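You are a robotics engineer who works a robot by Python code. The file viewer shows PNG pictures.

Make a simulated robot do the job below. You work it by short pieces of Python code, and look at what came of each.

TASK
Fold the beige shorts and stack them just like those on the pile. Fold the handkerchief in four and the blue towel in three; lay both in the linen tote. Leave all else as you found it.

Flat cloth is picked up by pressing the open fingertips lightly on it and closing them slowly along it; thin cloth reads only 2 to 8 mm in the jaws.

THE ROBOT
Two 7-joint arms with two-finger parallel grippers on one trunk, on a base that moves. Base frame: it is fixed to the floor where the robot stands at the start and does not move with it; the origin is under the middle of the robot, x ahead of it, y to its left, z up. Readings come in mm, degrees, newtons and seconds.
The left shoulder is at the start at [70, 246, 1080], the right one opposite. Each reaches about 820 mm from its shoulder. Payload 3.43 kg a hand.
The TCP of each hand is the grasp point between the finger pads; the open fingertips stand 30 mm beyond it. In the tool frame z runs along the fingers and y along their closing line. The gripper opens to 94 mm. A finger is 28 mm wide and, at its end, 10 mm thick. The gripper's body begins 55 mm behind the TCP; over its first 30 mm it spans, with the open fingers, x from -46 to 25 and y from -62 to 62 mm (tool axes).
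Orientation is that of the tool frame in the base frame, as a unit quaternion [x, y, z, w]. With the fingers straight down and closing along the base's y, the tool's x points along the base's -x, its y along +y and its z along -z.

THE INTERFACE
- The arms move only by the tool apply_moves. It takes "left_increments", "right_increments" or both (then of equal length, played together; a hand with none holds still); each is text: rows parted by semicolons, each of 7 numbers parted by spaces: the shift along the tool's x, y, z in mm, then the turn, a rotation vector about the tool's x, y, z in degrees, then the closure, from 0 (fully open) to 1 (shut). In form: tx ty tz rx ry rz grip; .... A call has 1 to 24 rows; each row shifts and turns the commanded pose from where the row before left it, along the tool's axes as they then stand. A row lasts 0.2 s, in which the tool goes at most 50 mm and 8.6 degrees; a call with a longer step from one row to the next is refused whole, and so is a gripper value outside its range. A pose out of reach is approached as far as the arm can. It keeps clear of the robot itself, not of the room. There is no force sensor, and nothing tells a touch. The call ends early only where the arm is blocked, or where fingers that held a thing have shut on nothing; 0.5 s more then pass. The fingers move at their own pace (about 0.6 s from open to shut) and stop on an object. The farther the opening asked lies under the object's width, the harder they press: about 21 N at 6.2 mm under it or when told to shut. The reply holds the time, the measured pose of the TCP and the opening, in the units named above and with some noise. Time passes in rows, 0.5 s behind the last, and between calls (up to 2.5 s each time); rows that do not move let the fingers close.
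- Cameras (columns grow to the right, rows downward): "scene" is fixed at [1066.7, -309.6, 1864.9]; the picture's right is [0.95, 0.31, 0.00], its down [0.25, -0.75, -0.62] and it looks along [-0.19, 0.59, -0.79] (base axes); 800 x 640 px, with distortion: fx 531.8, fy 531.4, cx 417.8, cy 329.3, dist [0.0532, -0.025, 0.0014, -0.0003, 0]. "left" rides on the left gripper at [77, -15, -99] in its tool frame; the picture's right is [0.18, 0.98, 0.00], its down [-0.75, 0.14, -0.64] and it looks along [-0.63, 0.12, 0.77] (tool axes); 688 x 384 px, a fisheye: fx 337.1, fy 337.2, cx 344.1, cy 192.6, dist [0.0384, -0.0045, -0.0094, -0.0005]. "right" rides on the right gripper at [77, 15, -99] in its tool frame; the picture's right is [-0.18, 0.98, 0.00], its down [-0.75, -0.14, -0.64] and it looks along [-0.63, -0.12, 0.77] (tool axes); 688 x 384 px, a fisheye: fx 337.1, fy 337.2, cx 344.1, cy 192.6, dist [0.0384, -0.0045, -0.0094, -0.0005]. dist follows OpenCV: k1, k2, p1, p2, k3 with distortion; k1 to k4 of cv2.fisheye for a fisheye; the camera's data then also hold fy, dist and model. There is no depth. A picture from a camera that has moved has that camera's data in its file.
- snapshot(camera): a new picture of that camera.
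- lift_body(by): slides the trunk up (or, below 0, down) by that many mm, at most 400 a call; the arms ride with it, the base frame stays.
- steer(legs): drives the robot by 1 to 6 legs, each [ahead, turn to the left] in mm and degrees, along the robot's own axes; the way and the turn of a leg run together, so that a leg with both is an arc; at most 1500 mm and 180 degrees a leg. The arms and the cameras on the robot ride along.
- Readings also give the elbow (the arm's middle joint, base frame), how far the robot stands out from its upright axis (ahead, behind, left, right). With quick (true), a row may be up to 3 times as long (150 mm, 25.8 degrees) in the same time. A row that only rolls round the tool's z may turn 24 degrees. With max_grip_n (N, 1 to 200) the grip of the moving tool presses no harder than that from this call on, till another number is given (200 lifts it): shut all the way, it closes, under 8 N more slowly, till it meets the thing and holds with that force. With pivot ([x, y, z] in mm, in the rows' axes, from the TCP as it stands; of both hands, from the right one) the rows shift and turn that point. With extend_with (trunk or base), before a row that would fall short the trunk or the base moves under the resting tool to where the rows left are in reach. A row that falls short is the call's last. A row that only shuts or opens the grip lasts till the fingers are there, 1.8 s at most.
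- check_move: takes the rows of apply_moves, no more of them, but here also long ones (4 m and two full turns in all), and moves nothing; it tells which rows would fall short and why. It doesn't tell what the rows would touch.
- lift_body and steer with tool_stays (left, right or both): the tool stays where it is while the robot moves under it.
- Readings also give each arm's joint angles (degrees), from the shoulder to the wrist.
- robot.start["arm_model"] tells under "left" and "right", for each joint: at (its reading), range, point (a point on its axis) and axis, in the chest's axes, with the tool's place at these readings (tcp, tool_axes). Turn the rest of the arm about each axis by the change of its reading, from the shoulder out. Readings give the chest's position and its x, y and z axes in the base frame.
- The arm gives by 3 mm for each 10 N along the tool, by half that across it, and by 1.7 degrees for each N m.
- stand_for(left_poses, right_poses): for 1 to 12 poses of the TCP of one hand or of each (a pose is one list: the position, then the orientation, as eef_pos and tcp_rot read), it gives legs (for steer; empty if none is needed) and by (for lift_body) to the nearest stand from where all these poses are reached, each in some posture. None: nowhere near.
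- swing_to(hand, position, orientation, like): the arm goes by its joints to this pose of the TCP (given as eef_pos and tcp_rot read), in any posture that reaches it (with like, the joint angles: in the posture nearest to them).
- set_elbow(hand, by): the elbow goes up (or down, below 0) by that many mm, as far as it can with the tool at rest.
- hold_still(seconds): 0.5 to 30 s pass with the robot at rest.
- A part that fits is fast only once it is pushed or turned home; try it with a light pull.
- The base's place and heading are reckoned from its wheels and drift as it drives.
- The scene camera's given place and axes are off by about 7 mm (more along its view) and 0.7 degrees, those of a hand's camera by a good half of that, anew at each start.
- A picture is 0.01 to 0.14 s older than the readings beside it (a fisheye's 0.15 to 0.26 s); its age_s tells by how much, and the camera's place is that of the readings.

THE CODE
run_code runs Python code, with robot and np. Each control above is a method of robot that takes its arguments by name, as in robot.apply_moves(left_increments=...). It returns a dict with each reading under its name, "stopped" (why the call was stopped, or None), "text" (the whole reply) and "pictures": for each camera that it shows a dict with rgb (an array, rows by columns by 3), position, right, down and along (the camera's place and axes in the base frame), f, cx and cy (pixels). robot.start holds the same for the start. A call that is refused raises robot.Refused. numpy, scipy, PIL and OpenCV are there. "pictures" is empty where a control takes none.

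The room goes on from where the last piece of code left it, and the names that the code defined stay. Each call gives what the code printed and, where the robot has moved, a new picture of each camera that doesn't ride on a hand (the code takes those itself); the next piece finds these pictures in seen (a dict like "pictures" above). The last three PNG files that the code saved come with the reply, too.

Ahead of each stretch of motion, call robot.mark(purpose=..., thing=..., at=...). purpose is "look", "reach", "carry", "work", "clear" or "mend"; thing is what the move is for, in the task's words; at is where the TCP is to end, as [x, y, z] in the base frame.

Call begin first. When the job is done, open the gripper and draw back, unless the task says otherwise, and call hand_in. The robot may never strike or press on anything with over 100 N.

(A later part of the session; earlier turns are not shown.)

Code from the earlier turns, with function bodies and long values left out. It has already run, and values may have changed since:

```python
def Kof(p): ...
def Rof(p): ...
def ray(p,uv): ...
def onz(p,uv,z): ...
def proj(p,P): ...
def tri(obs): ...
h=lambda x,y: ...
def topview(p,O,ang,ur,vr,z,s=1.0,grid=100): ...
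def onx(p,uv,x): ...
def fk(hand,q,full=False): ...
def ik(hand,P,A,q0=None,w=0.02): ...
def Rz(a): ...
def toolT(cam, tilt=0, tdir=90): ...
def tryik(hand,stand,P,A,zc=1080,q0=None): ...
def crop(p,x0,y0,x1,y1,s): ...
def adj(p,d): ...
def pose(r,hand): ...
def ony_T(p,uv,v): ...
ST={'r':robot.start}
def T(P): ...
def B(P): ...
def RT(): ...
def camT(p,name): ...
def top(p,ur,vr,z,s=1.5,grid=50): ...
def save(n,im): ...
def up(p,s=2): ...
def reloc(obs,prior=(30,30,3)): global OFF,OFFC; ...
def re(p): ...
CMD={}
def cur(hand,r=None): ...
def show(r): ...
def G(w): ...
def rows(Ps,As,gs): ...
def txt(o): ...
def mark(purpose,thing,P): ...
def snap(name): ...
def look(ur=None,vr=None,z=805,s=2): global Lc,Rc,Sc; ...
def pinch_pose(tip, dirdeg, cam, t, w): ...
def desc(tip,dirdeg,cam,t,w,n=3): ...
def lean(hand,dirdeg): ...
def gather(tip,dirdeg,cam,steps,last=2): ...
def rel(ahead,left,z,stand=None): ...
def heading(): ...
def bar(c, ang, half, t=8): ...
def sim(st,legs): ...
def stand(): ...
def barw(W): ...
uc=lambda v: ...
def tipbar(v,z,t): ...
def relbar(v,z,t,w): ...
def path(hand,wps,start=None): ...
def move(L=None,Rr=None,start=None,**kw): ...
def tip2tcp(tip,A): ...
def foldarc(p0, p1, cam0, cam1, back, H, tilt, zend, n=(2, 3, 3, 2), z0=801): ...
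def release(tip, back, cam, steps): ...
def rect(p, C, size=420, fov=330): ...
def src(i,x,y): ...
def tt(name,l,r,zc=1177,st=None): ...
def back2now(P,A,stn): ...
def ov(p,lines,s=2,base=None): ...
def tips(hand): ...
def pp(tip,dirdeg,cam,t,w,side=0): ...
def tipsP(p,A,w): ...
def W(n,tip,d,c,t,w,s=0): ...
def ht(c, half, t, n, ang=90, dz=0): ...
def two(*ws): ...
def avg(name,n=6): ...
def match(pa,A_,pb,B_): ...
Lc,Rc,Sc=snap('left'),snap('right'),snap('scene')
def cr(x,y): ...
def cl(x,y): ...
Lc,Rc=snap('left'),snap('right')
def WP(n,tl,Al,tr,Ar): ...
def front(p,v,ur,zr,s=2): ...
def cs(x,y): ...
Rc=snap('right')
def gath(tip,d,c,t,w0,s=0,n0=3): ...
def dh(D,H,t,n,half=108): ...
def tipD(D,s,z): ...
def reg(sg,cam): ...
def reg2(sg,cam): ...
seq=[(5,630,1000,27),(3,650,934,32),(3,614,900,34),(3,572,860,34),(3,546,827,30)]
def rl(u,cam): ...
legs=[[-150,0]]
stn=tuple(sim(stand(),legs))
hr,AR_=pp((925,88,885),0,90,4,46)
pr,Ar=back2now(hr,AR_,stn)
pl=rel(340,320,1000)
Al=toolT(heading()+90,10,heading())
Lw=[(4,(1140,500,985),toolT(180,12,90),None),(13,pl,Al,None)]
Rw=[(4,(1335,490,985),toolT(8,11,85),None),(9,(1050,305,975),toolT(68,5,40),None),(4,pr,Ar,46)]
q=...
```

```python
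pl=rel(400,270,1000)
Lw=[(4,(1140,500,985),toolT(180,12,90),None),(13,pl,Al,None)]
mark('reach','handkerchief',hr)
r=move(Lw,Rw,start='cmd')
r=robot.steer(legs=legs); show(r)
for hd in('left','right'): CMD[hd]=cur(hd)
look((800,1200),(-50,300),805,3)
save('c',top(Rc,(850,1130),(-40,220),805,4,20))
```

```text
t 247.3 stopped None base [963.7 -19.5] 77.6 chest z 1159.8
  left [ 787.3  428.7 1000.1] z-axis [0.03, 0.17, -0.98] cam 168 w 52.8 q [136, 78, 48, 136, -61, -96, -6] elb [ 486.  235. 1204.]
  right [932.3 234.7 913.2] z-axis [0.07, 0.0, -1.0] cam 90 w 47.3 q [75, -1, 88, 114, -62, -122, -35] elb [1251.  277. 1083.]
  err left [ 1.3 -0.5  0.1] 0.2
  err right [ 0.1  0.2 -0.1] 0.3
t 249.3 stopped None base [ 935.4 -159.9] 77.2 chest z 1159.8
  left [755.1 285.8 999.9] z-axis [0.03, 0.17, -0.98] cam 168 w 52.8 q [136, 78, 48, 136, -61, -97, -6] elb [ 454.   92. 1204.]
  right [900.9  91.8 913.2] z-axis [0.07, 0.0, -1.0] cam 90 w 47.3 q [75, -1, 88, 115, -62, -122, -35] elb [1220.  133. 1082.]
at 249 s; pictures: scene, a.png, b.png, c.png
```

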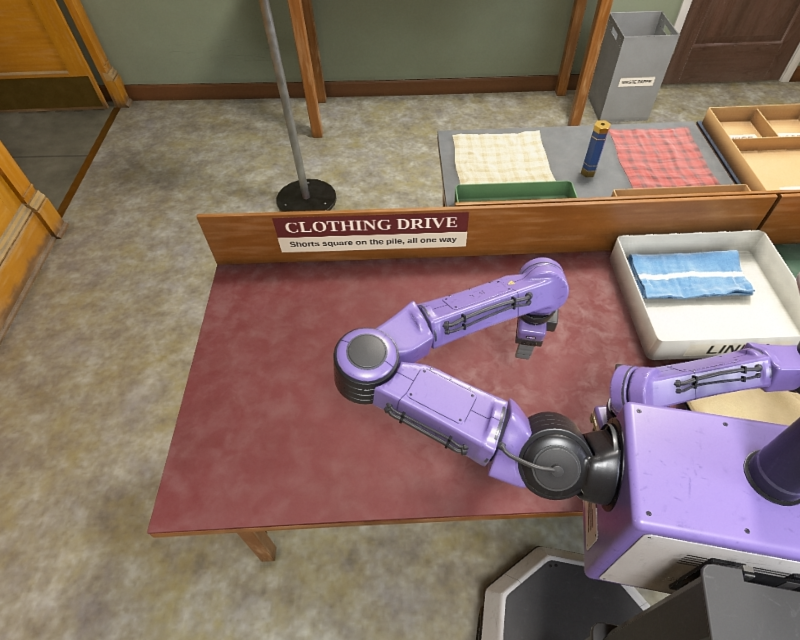

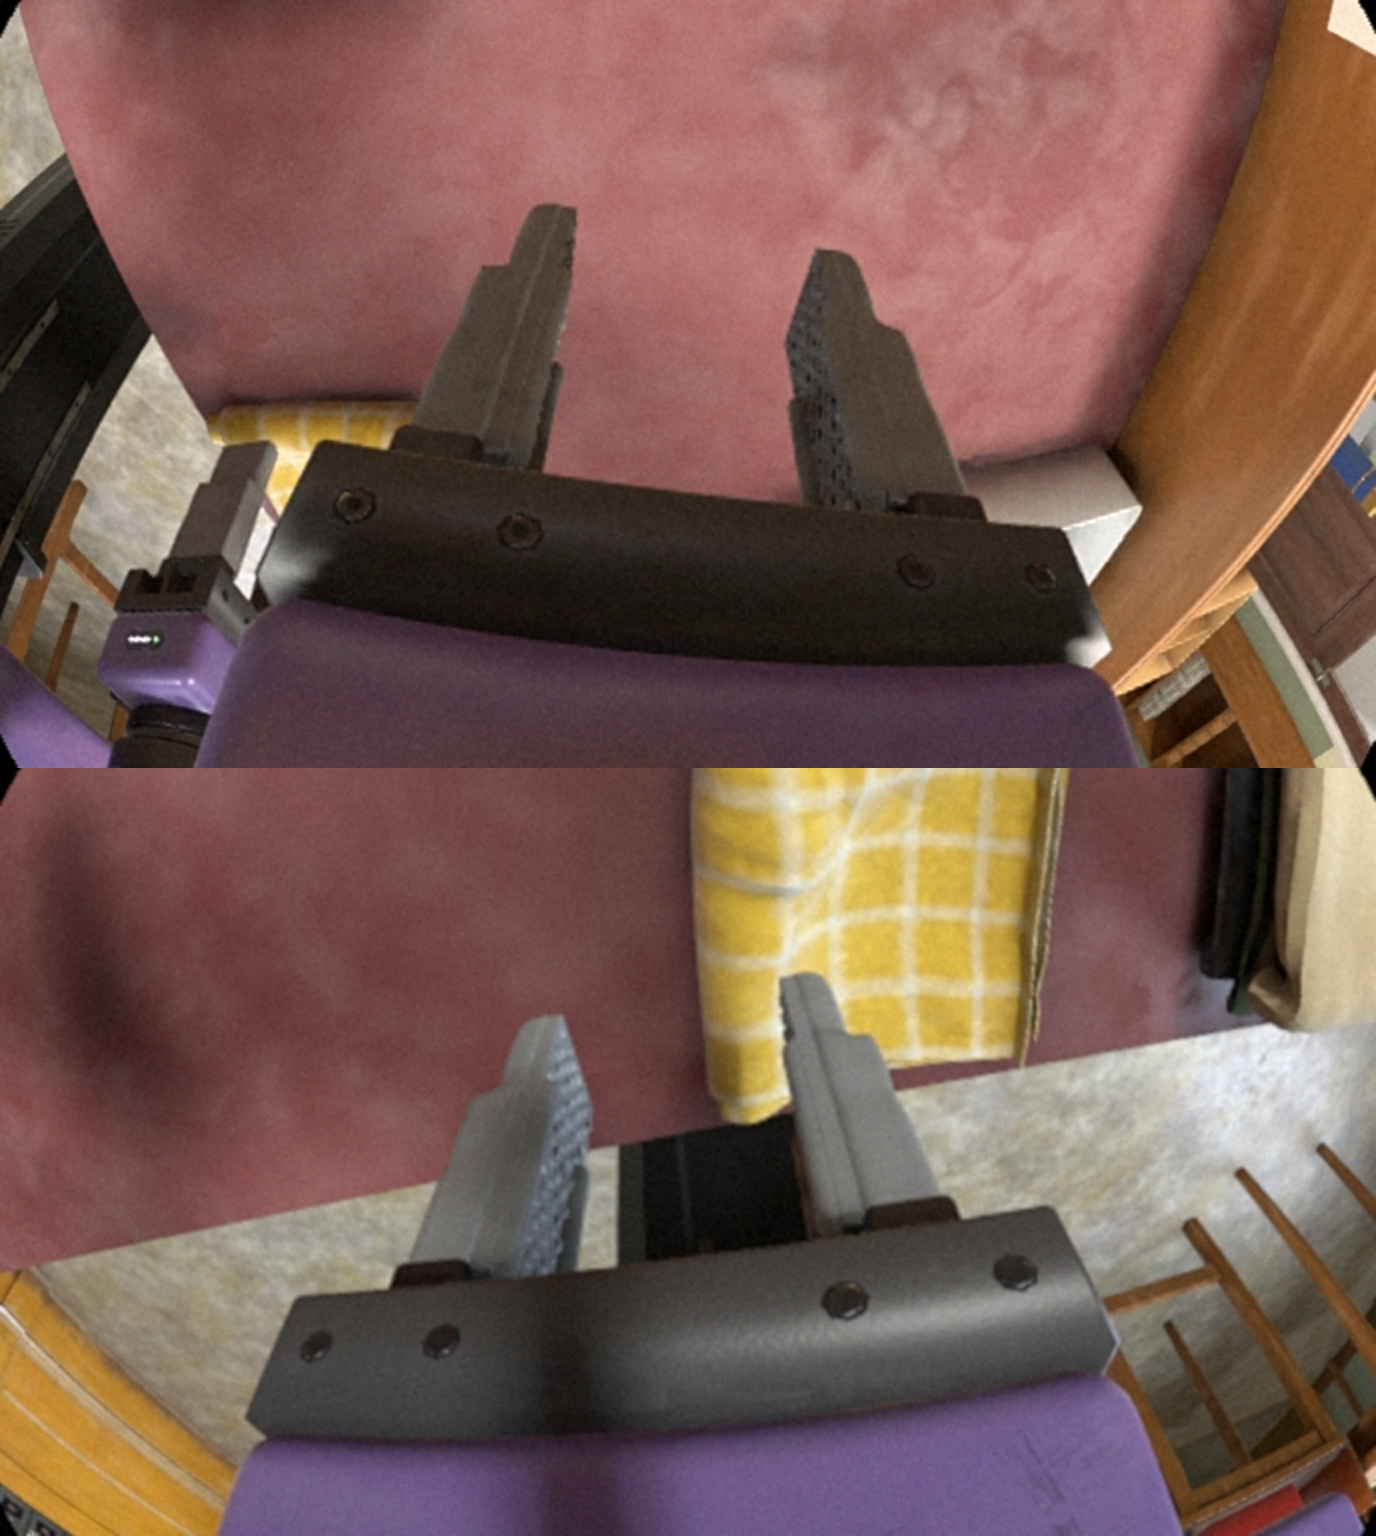

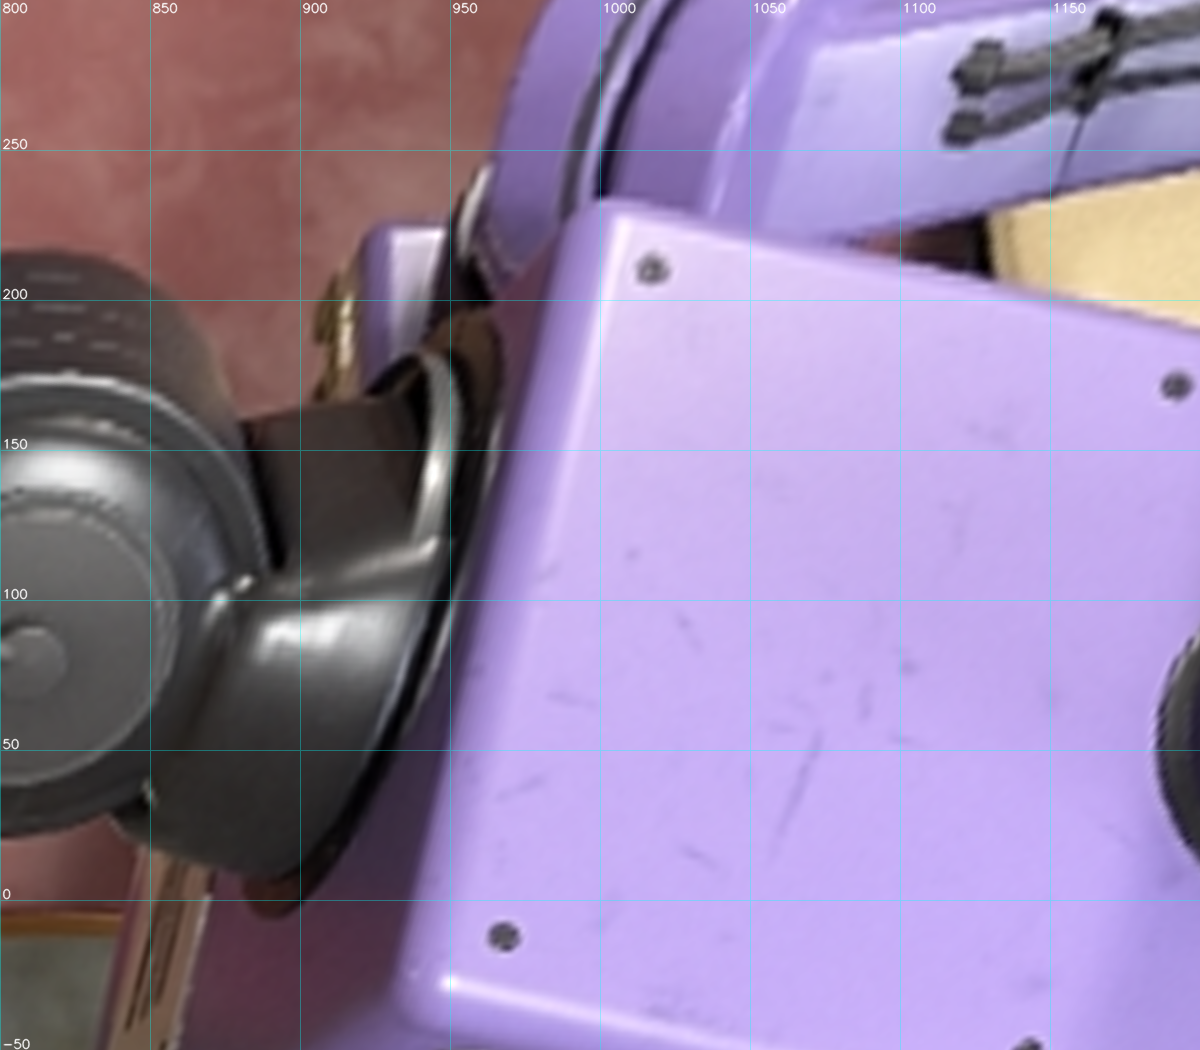

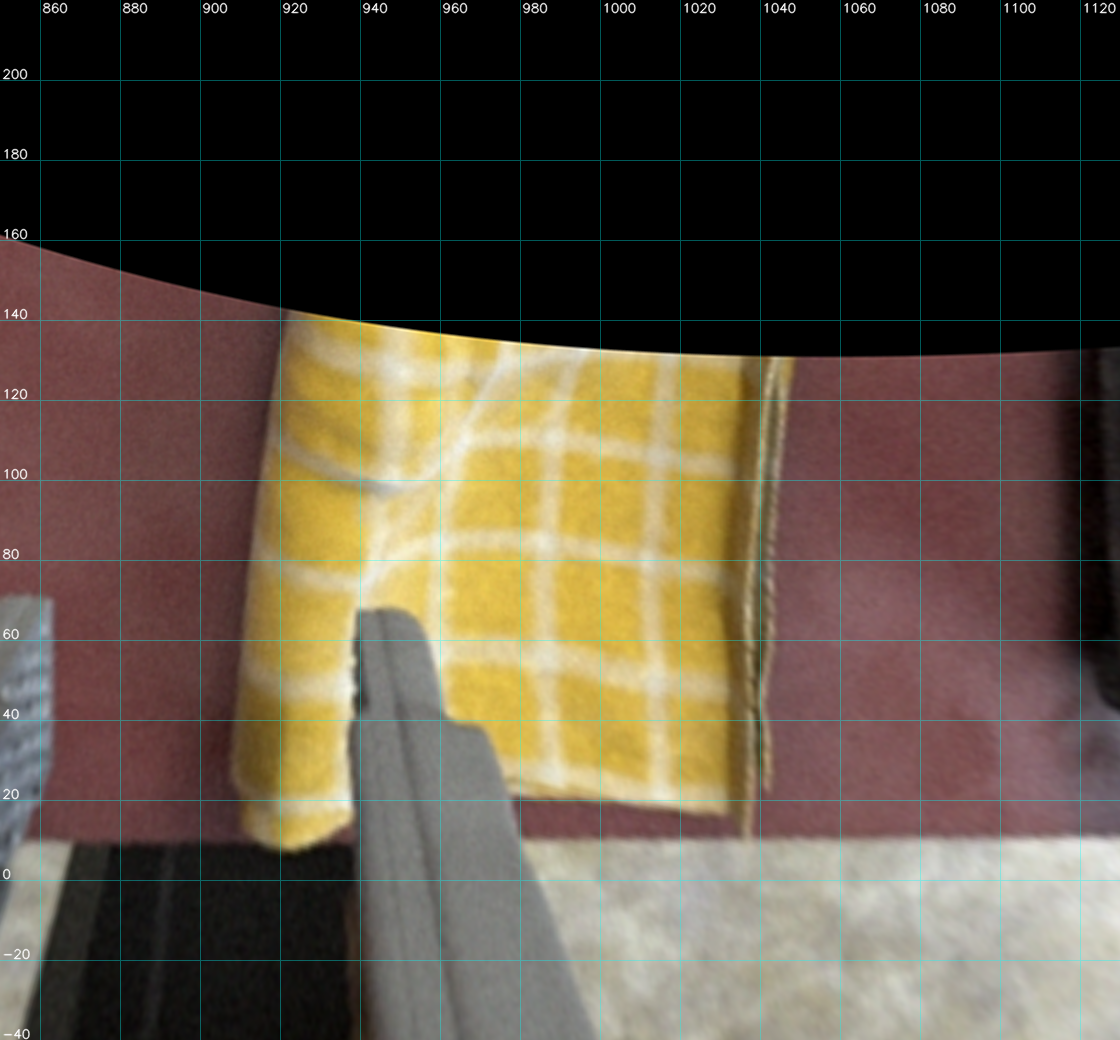

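```python
tH=np.array([940,89,802.])
Rw=[W(4,tH+[0,0,30],354,84,4,46),W(3,tH,354,84,4,46),W(2,tH,354,84,5,34),W(2,tH,354,84,7,22),W(2,tH,354,84,8,12),W(2,tH,354,84,8,4),(2,None,None,0),(1,None,None,0)]
mark('reach','handkerchief',Rw[1][1])
r=move(None,Rw)
look()
```

```text
t 253.6 stopped None base [ 935.4 -159.9] 77.2 chest z 1160.0
  left [ 755.   285.  1000.3] z-axis [0.03, 0.17, -0.98] cam 168 w 52.8 q [136, 78, 48, 136, -61, -97, -6] elb [ 454.   92. 1204.]
  right [934.2  89.2 832.4] z-axis [0.14, -0.01, -0.99] cam 84 w 8.9 q [66, 5, 80, 113, -74, -119, -35] elb [1243.  113. 1039.]
  err right [ 0.4 -0.4  1. ] 0.1
at 254 s; pictures: scene, a.png
```

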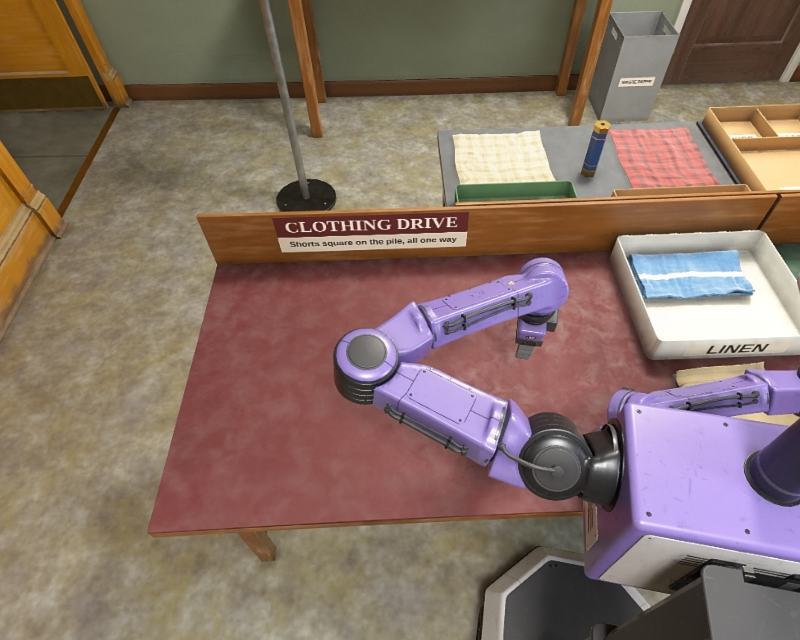

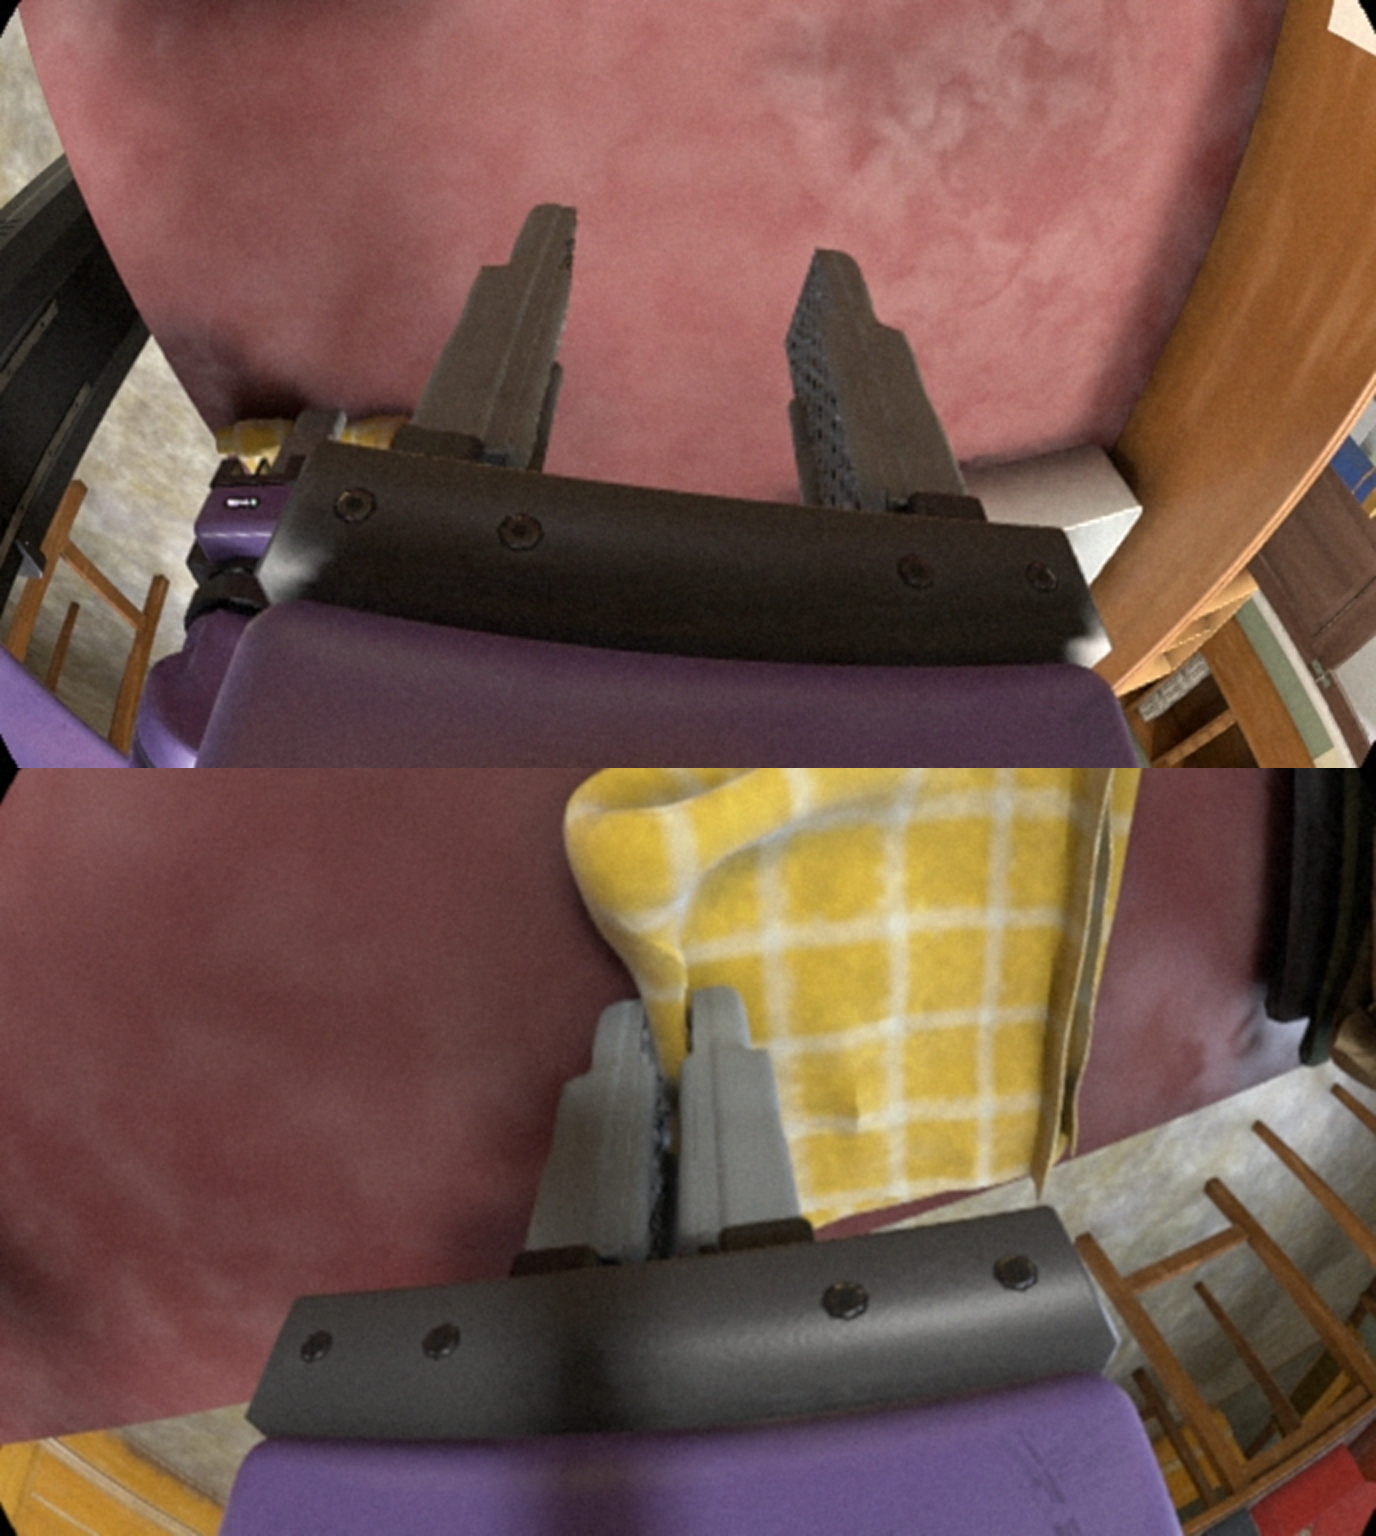

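```python
def hk(n,tip,t,cam=90): A=toolT(cam,t,cam-90); return (n,tip2tcp(tip,A),A,None)
Rw=[hk(3,(960,92,865),8,84),hk(4,(1000,125,975),6,85),hk(5,(1120,280,1030),8,88),hk(7,(1325,432,1020),14,90)]
mark('carry','handkerchief',(1240,432,840))
r=move(None,Rw,start='cmd')
look()
TL=[[(1085,687,882),(1085,343,882),(1470,343,882),(1470,687,882),(1085,687,882)],[(1132,517,818),(1402,520,818)]]
save('a',np.vstack([ov(Lc,TL),ov(Rc,TL)])); save('b',crop(Sc,600,180,800,380,5))
```

```text
t 258.2 stopped None base [ 935.4 -159.9] 77.2 chest z 1160.4
  left [ 755.2  285.  1000.4] z-axis [0.03, 0.17, -0.98] cam 168 w 52.8 q [135, 78, 49, 136, -61, -97, -6] elb [ 454.   92. 1204.]
  right [1318.5  430.4 1049.9] z-axis [0.25, 0.0, -0.97] cam 90 w 8.6 q [89, 22, 108, 52, -66, -136, -117] elb [1333.  108. 1163.]
  err right [ 0.8 -1.6  0.8] 0.3
at 259 s; pictures: scene, a.png, b.png
```

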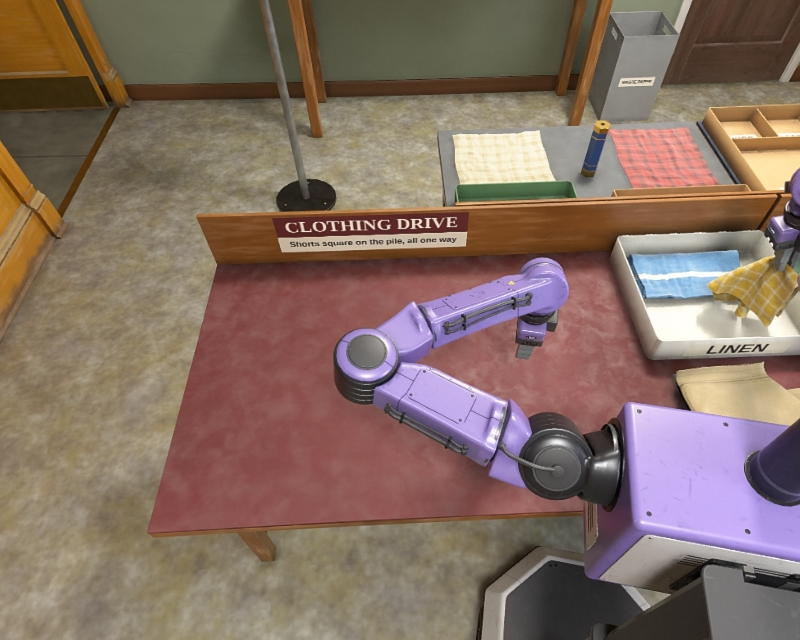

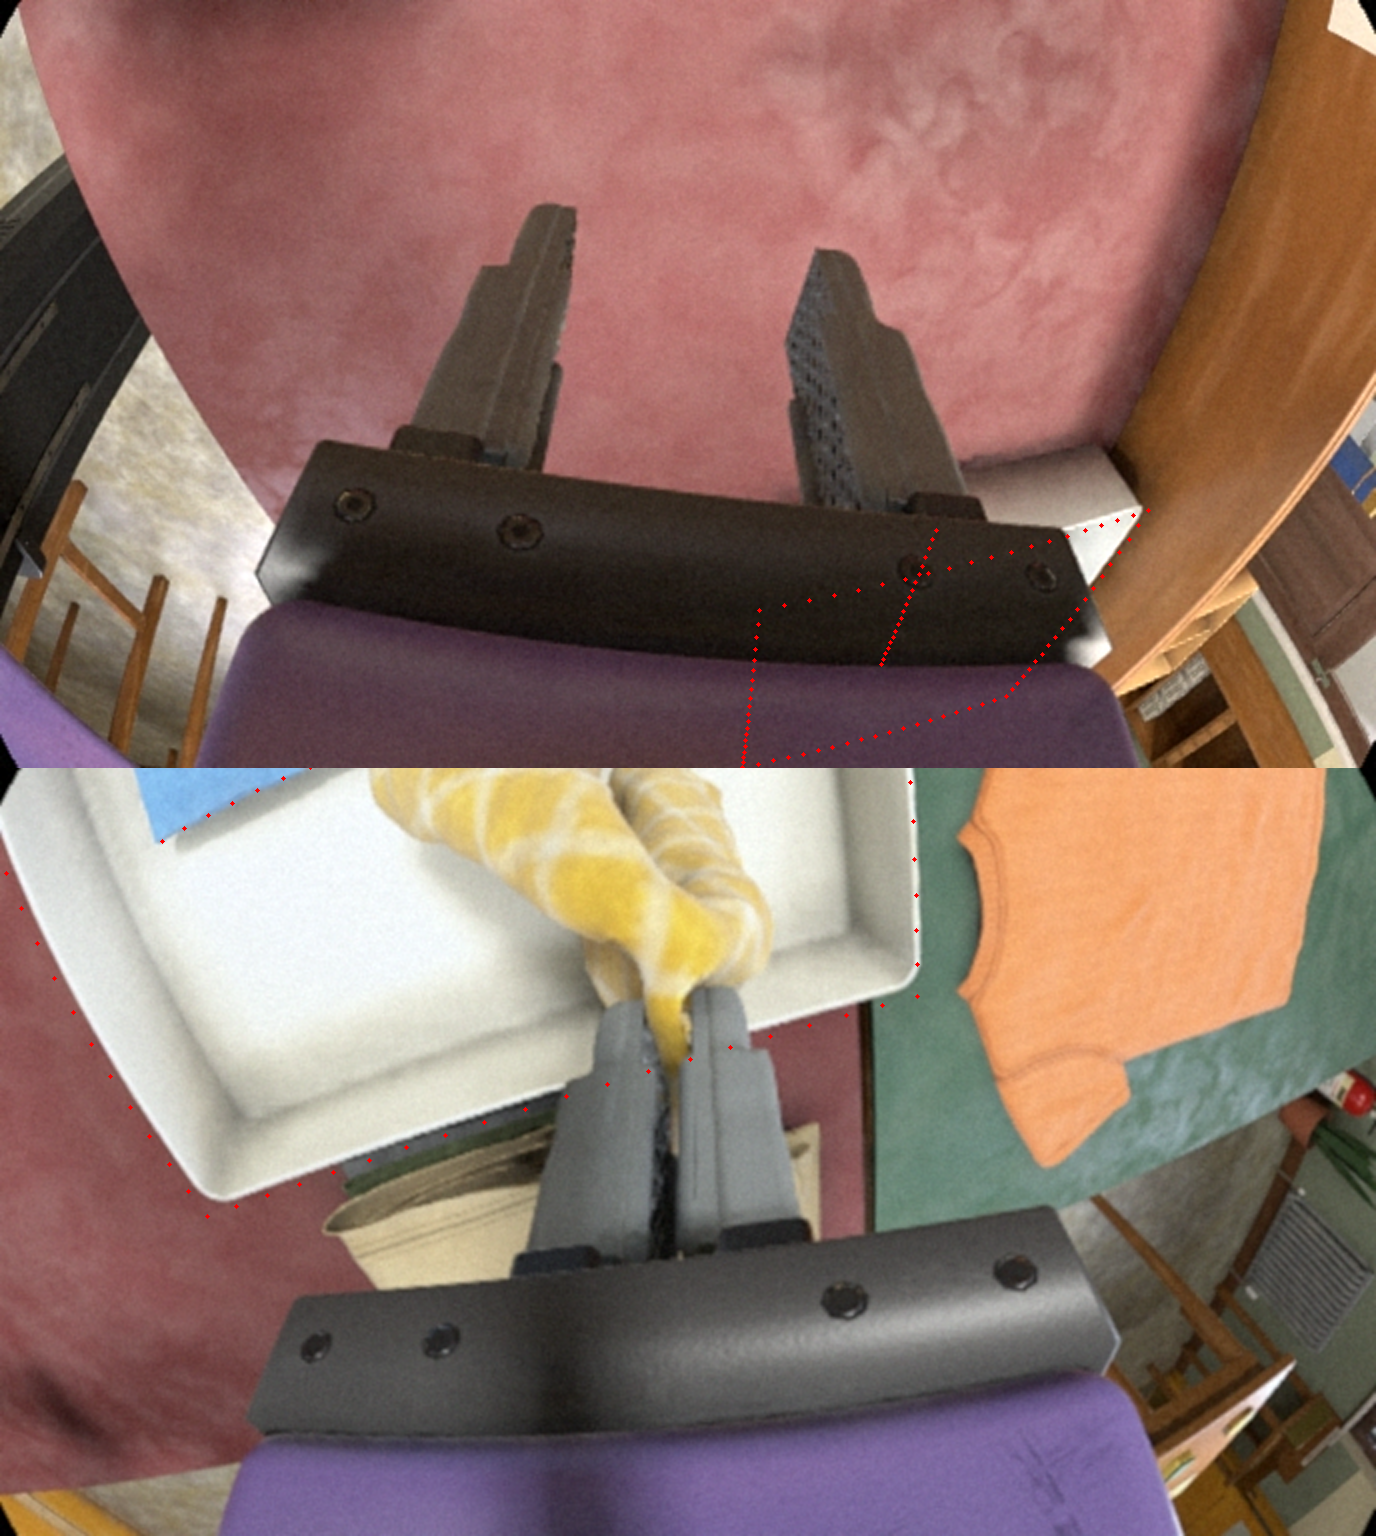

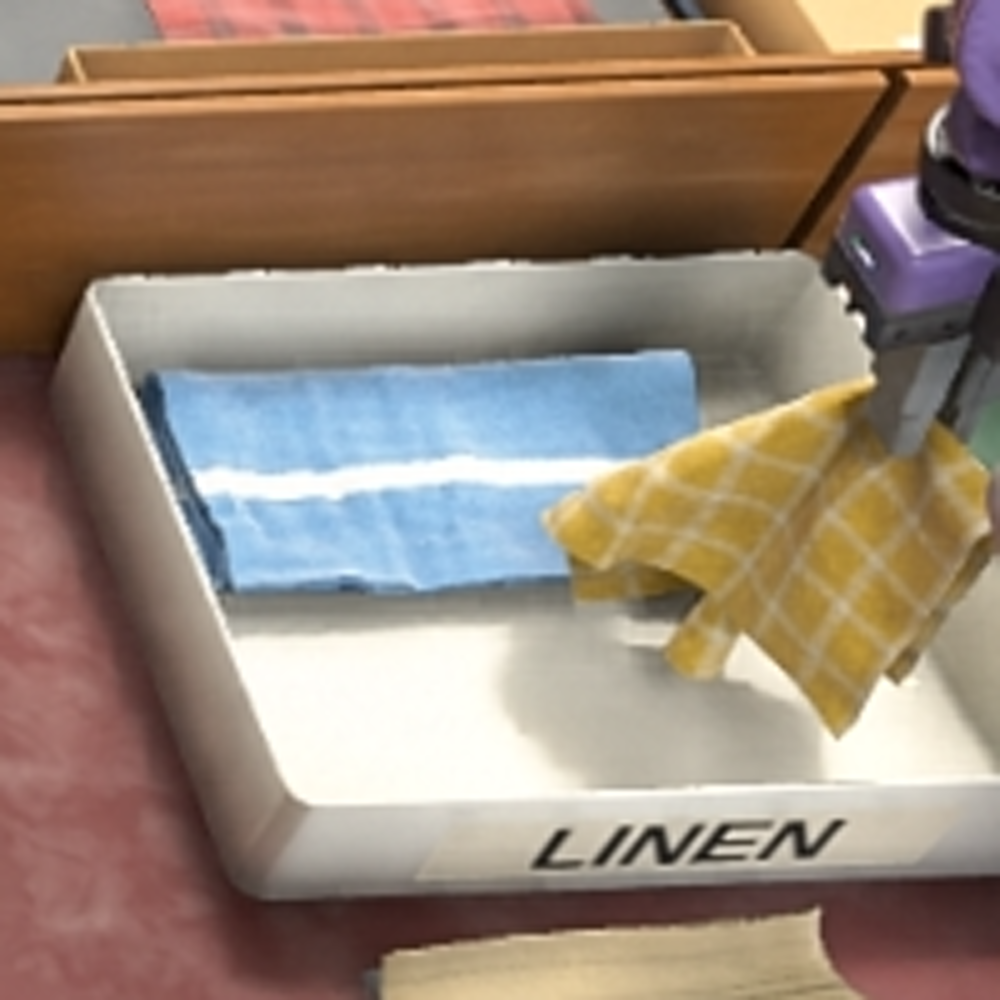

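```python
Rc,Sc=snap('right'),snap('scene')
Sc2={**Sc,'position':np.array(Sc['position'])+[11,-6,0]}
p,A=cur('right'); tip=p+30*A[:,2]; print(tip,(proj(Sc2,tip)[0]+.5-[690,230])*10)
save('b',crop(Sc,690,230,800,340,10)); save('a',crop(Rc,160,0,420,160,5))
for nm,xy in dict(A=(709,283.5),B=(715,299.5),C=(739,315),D=(767.5,327),E=(780,316),F=(798,286),G=(774,255.5)).items():
    print(nm,[onz(Sc2,xy,z).round().tolist() for z in(890,920,950,980,1010)])
for xy in[(375,10),(385,45),(440,75),(580,160),(640,205)]: print(xy,[onz(Rc,h(*xy),z).round().tolist() for z in(890,920,950,980,1010)])
```

```text
[1325.9  430.5 1020.8] [893.1 341.9]
A [[1259.0, 496.0, 890.0], [1236.0, 470.0, 920.0], [1213.0, 443.0, 950.0], [1189.0, 417.0, 980.0], [1166.0, 391.0, 1010.0]]
B [[1253.0, 445.0, 890.0], [1231.0, 420.0, 920.0], [1208.0, 396.0, 950.0], [1185.0, 371.0, 980.0], [1162.0, 346.0, 1010.0]]
C [[1290.0, 396.0, 890.0], [1266.0, 373.0, 920.0], [1241.0, 350.0, 950.0], [1217.0, 327.0, 980.0], [1193.0, 303.0, 1010.0]]
D [[1338.0, 359.0, 890.0], [1313.0, 337.0, 920.0], [1287.0, 315.0, 950.0], [1262.0, 293.0, 980.0], [1236.0, 271.0, 1010.0]]
E [[1380.0, 389.0, 890.0], [1353.0, 366.0, 920.0], [1327.0, 343.0, 950.0], [1300.0, 320.0, 980.0], [1273.0, 297.0, 1010.0]]
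F [[1464.0, 478.0, 890.0], [1435.0, 452.0, 920.0], [1405.0, 426.0, 950.0], [1376.0, 400.0, 980.0], [1346.0, 375.0, 1010.0]]
G [[1454.0, 581.0, 890.0], [1425.0, 552.0, 920.0], [1396.0, 524.0, 950.0], [1367.0, 495.0, 980.0], [1337.0, 466.0, 1010.0]]
(375, 10) [[1258.0, 503.0, 890.0], [1264.0, 504.0, 920.0], [1270.0, 504.0, 950.0], [1276.0, 505.0, 980.0], [1282.0, 506.0, 1010.0]]
(385, 45) [[1258.0, 489.0, 890.0], [1264.0, 491.0, 920.0], [1269.0, 494.0, 950.0], [1275.0, 496.0, 980.0], [1281.0, 498.0, 1010.0]]
(440, 75) [[1273.0, 471.0, 890.0], [1278.0, 476.0, 920.0], [1282.0, 480.0, 950.0], [1286.0, 484.0, 980.0], [1290.0, 488.0, 1010.0]]
(580, 160) [[1315.0, 422.0, 890.0], [1315.0, 432.0, 920.0], [1314.0, 442.0, 950.0], [1313.0, 452.0, 980.0], [1313.0, 462.0, 1010.0]]
(640, 205) [[1334.0, 396.0, 890.0], [1332.0, 409.0, 920.0], [1329.0, 422.0, 950.0], [1326.0, 435.0, 980.0], [1323.0, 447.0, 1010.0]]
at 261 s; pictures: b.png, a.png
```

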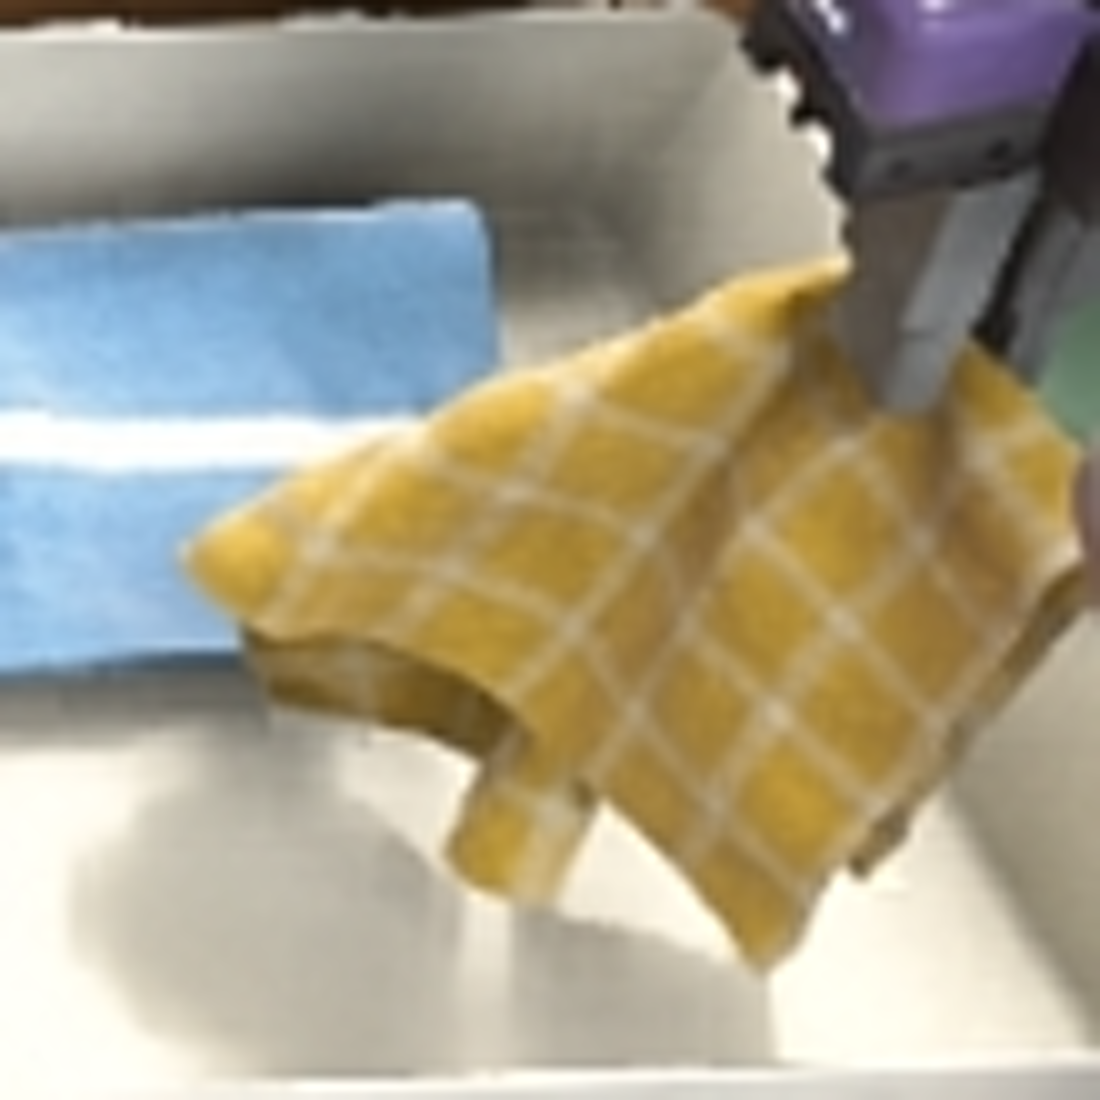

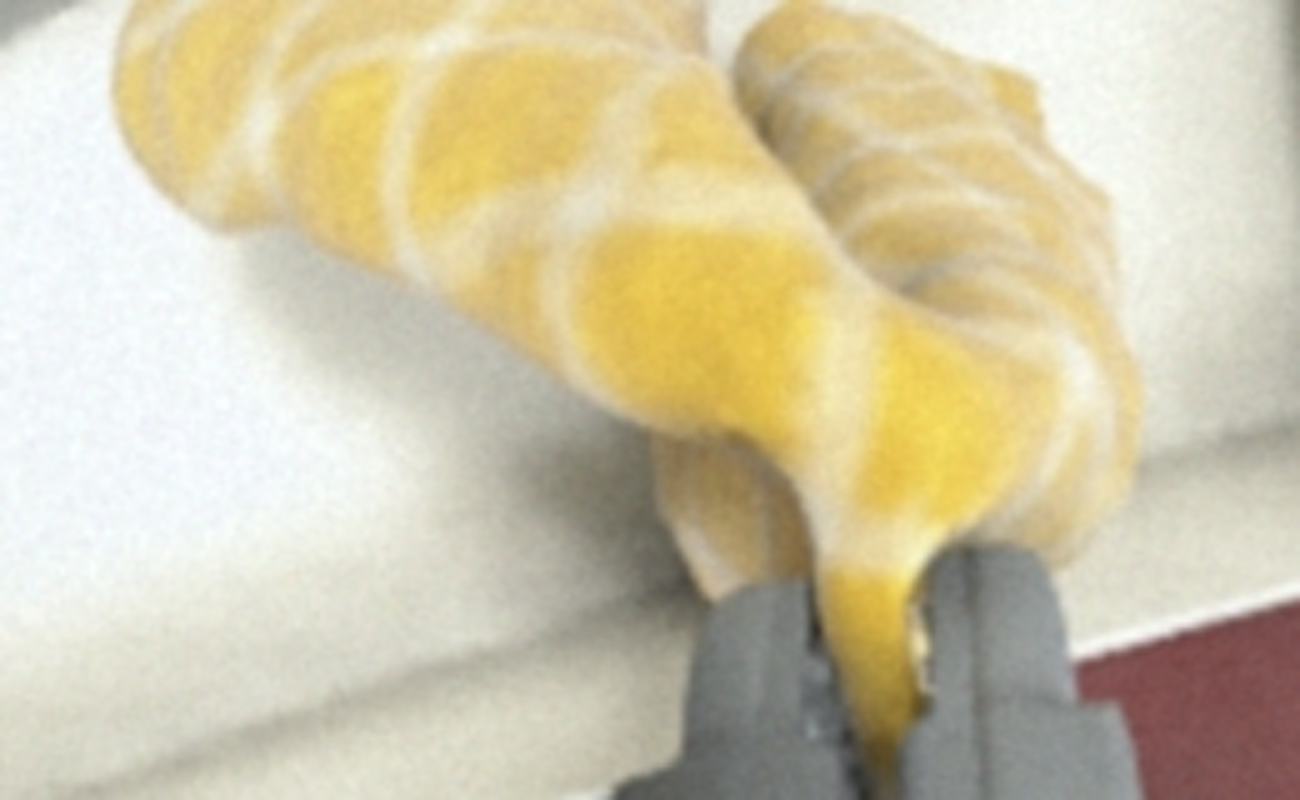

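```python
Rw=[hk(7,(1398,432,968),48)]
r=move(None,Rw,start='cmd')
Rc,Sc=snap('right'),snap('scene')
save('b',crop(Sc,690,230,800,360,9)); save('a',up(Rc))
```

```text
t 262.8 stopped None base [ 935.4 -159.9] 77.2 chest z 1159.8
  left [ 755.1  285.  1000.4] z-axis [0.03, 0.17, -0.98] cam 168 w 52.8 q [135, 78, 49, 136, -61, -97, -6] elb [ 454.   92. 1204.]
  right [1376.4  430.8  988.7] z-axis [0.74, -0.0, -0.67] cam 90 w 8.2 q [84, 22, 93, 55, -92, -131, -116] elb [1329.  108. 1134.]
  err right [ 0.7 -1.2  0.6] 0.1
at 263 s; pictures: scene, b.png, a.png
```

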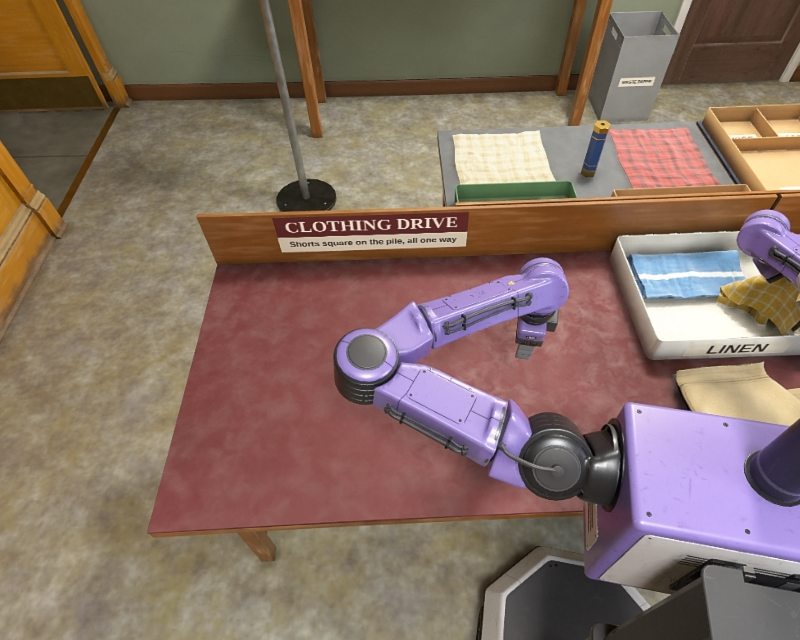

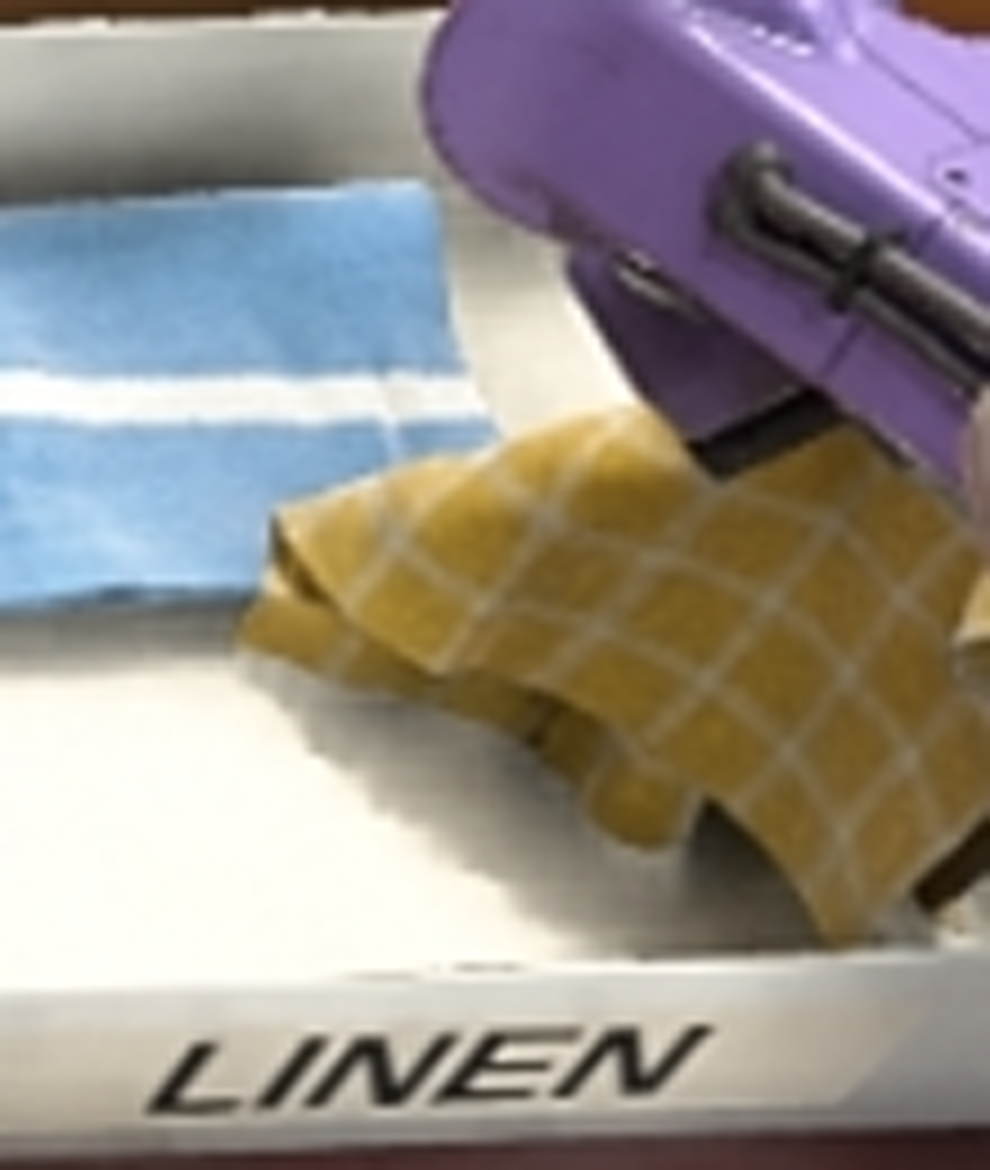

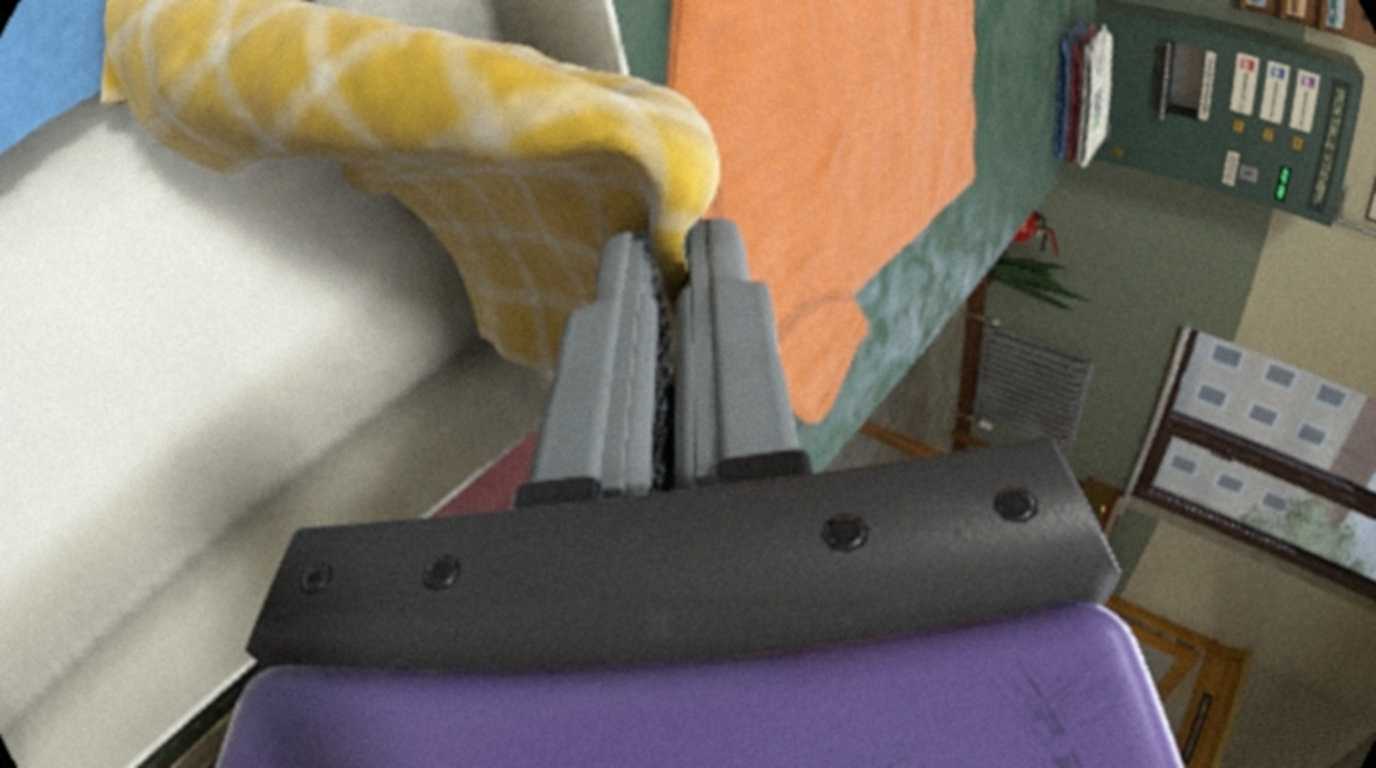

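```python
Sc2={**Sc,'position':np.array(Sc['position'])+[11,-6,0]}
def cs(x,y): return np.array([690+(x+.5)/9-.5,230+(y+.5)/9-.5])
S_={'A':(275,517),'B':(240,640),'mid':(440,670),'C':(650,850),'notch':(710,797),'D':(835,950),'E':(925,910)}
R_=[(103,100),(108,20),(130,115),(225,172),(345,175),(375,192),(410,205),(480,335),(550,375),(455,262)]
for k,a in S_.items():
    res=[(tri([(Sc2,cs(*a)),(Rc,h(*b))]),b) for b in R_]; res.sort(key=lambda x:x[0][1][0])
    print(k,[(b,X.round().tolist(),e[0]) for (X,e),b in res[:3]])
```

```text
A [((108, 20), [1328.0, 536.0, 829.0], 1.0), ((103, 100), [1314.0, 516.0, 850.0], 2.6), ((130, 115), [1316.0, 511.0, 852.0], 7.2)]
B [((103, 100), [1319.0, 514.0, 804.0], 2.7), ((130, 115), [1321.0, 508.0, 806.0], 2.9), ((108, 20), [1335.0, 538.0, 779.0], 7.2)]
mid [((225, 172), [1344.0, 474.0, 836.0], 2.4), ((345, 175), [1360.0, 464.0, 842.0], 17.6), ((130, 115), [1337.0, 492.0, 828.0], 20.3)]
C [((375, 192), [1399.0, 433.0, 804.0], 2.7), ((410, 205), [1401.0, 426.0, 811.0], 4.6), ((345, 175), [1398.0, 440.0, 796.0], 9.1)]
notch [((410, 205), [1401.0, 429.0, 831.0], 2.0), ((455, 262), [1392.0, 413.0, 852.0], 6.2), ((375, 192), [1398.0, 435.0, 824.0], 8.8)]
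D [((480, 335), [1402.0, 370.0, 840.0], 1.3), ((455, 262), [1420.0, 389.0, 814.0], 6.0), ((550, 375), [1400.0, 357.0, 862.0], 12.1)]
E [((550, 375), [1406.0, 359.0, 873.0], 2.0), ((480, 335), [1407.0, 372.0, 853.0], 11.2), ((455, 262), [1424.0, 390.0, 829.0], 15.9)]
at 263 s; pictures: none, as the robot has not moved
```

```python
Rw=[hk(6,(1425,412,985),22,55)]
r=move(None,Rw,start='cmd')
Rc,Sc=snap('right'),snap('scene')
save('b',crop(Sc,690,230,800,360,9)); save('a',up(Rc))
```

```text
t 264.8 stopped None base [ 935.4 -159.9] 77.2 chest z 1159.3
  left [ 755.   285.1 1000.3] z-axis [0.03, 0.17, -0.98] cam 168 w 52.8 q [135, 78, 49, 136, -60, -97, -5] elb [ 454.   92. 1203.]
  right [1416.4  417.1 1013.7] z-axis [0.31, -0.21, -0.93] cam 55 w 8.6 q [91, 9, 102, 12, -76, -129, -112] elb [1272.  133. 1173.]
  err right [ 0.6 -1.3  0.9] 0.2
at 265 s; pictures: scene, b.png, a.png
```

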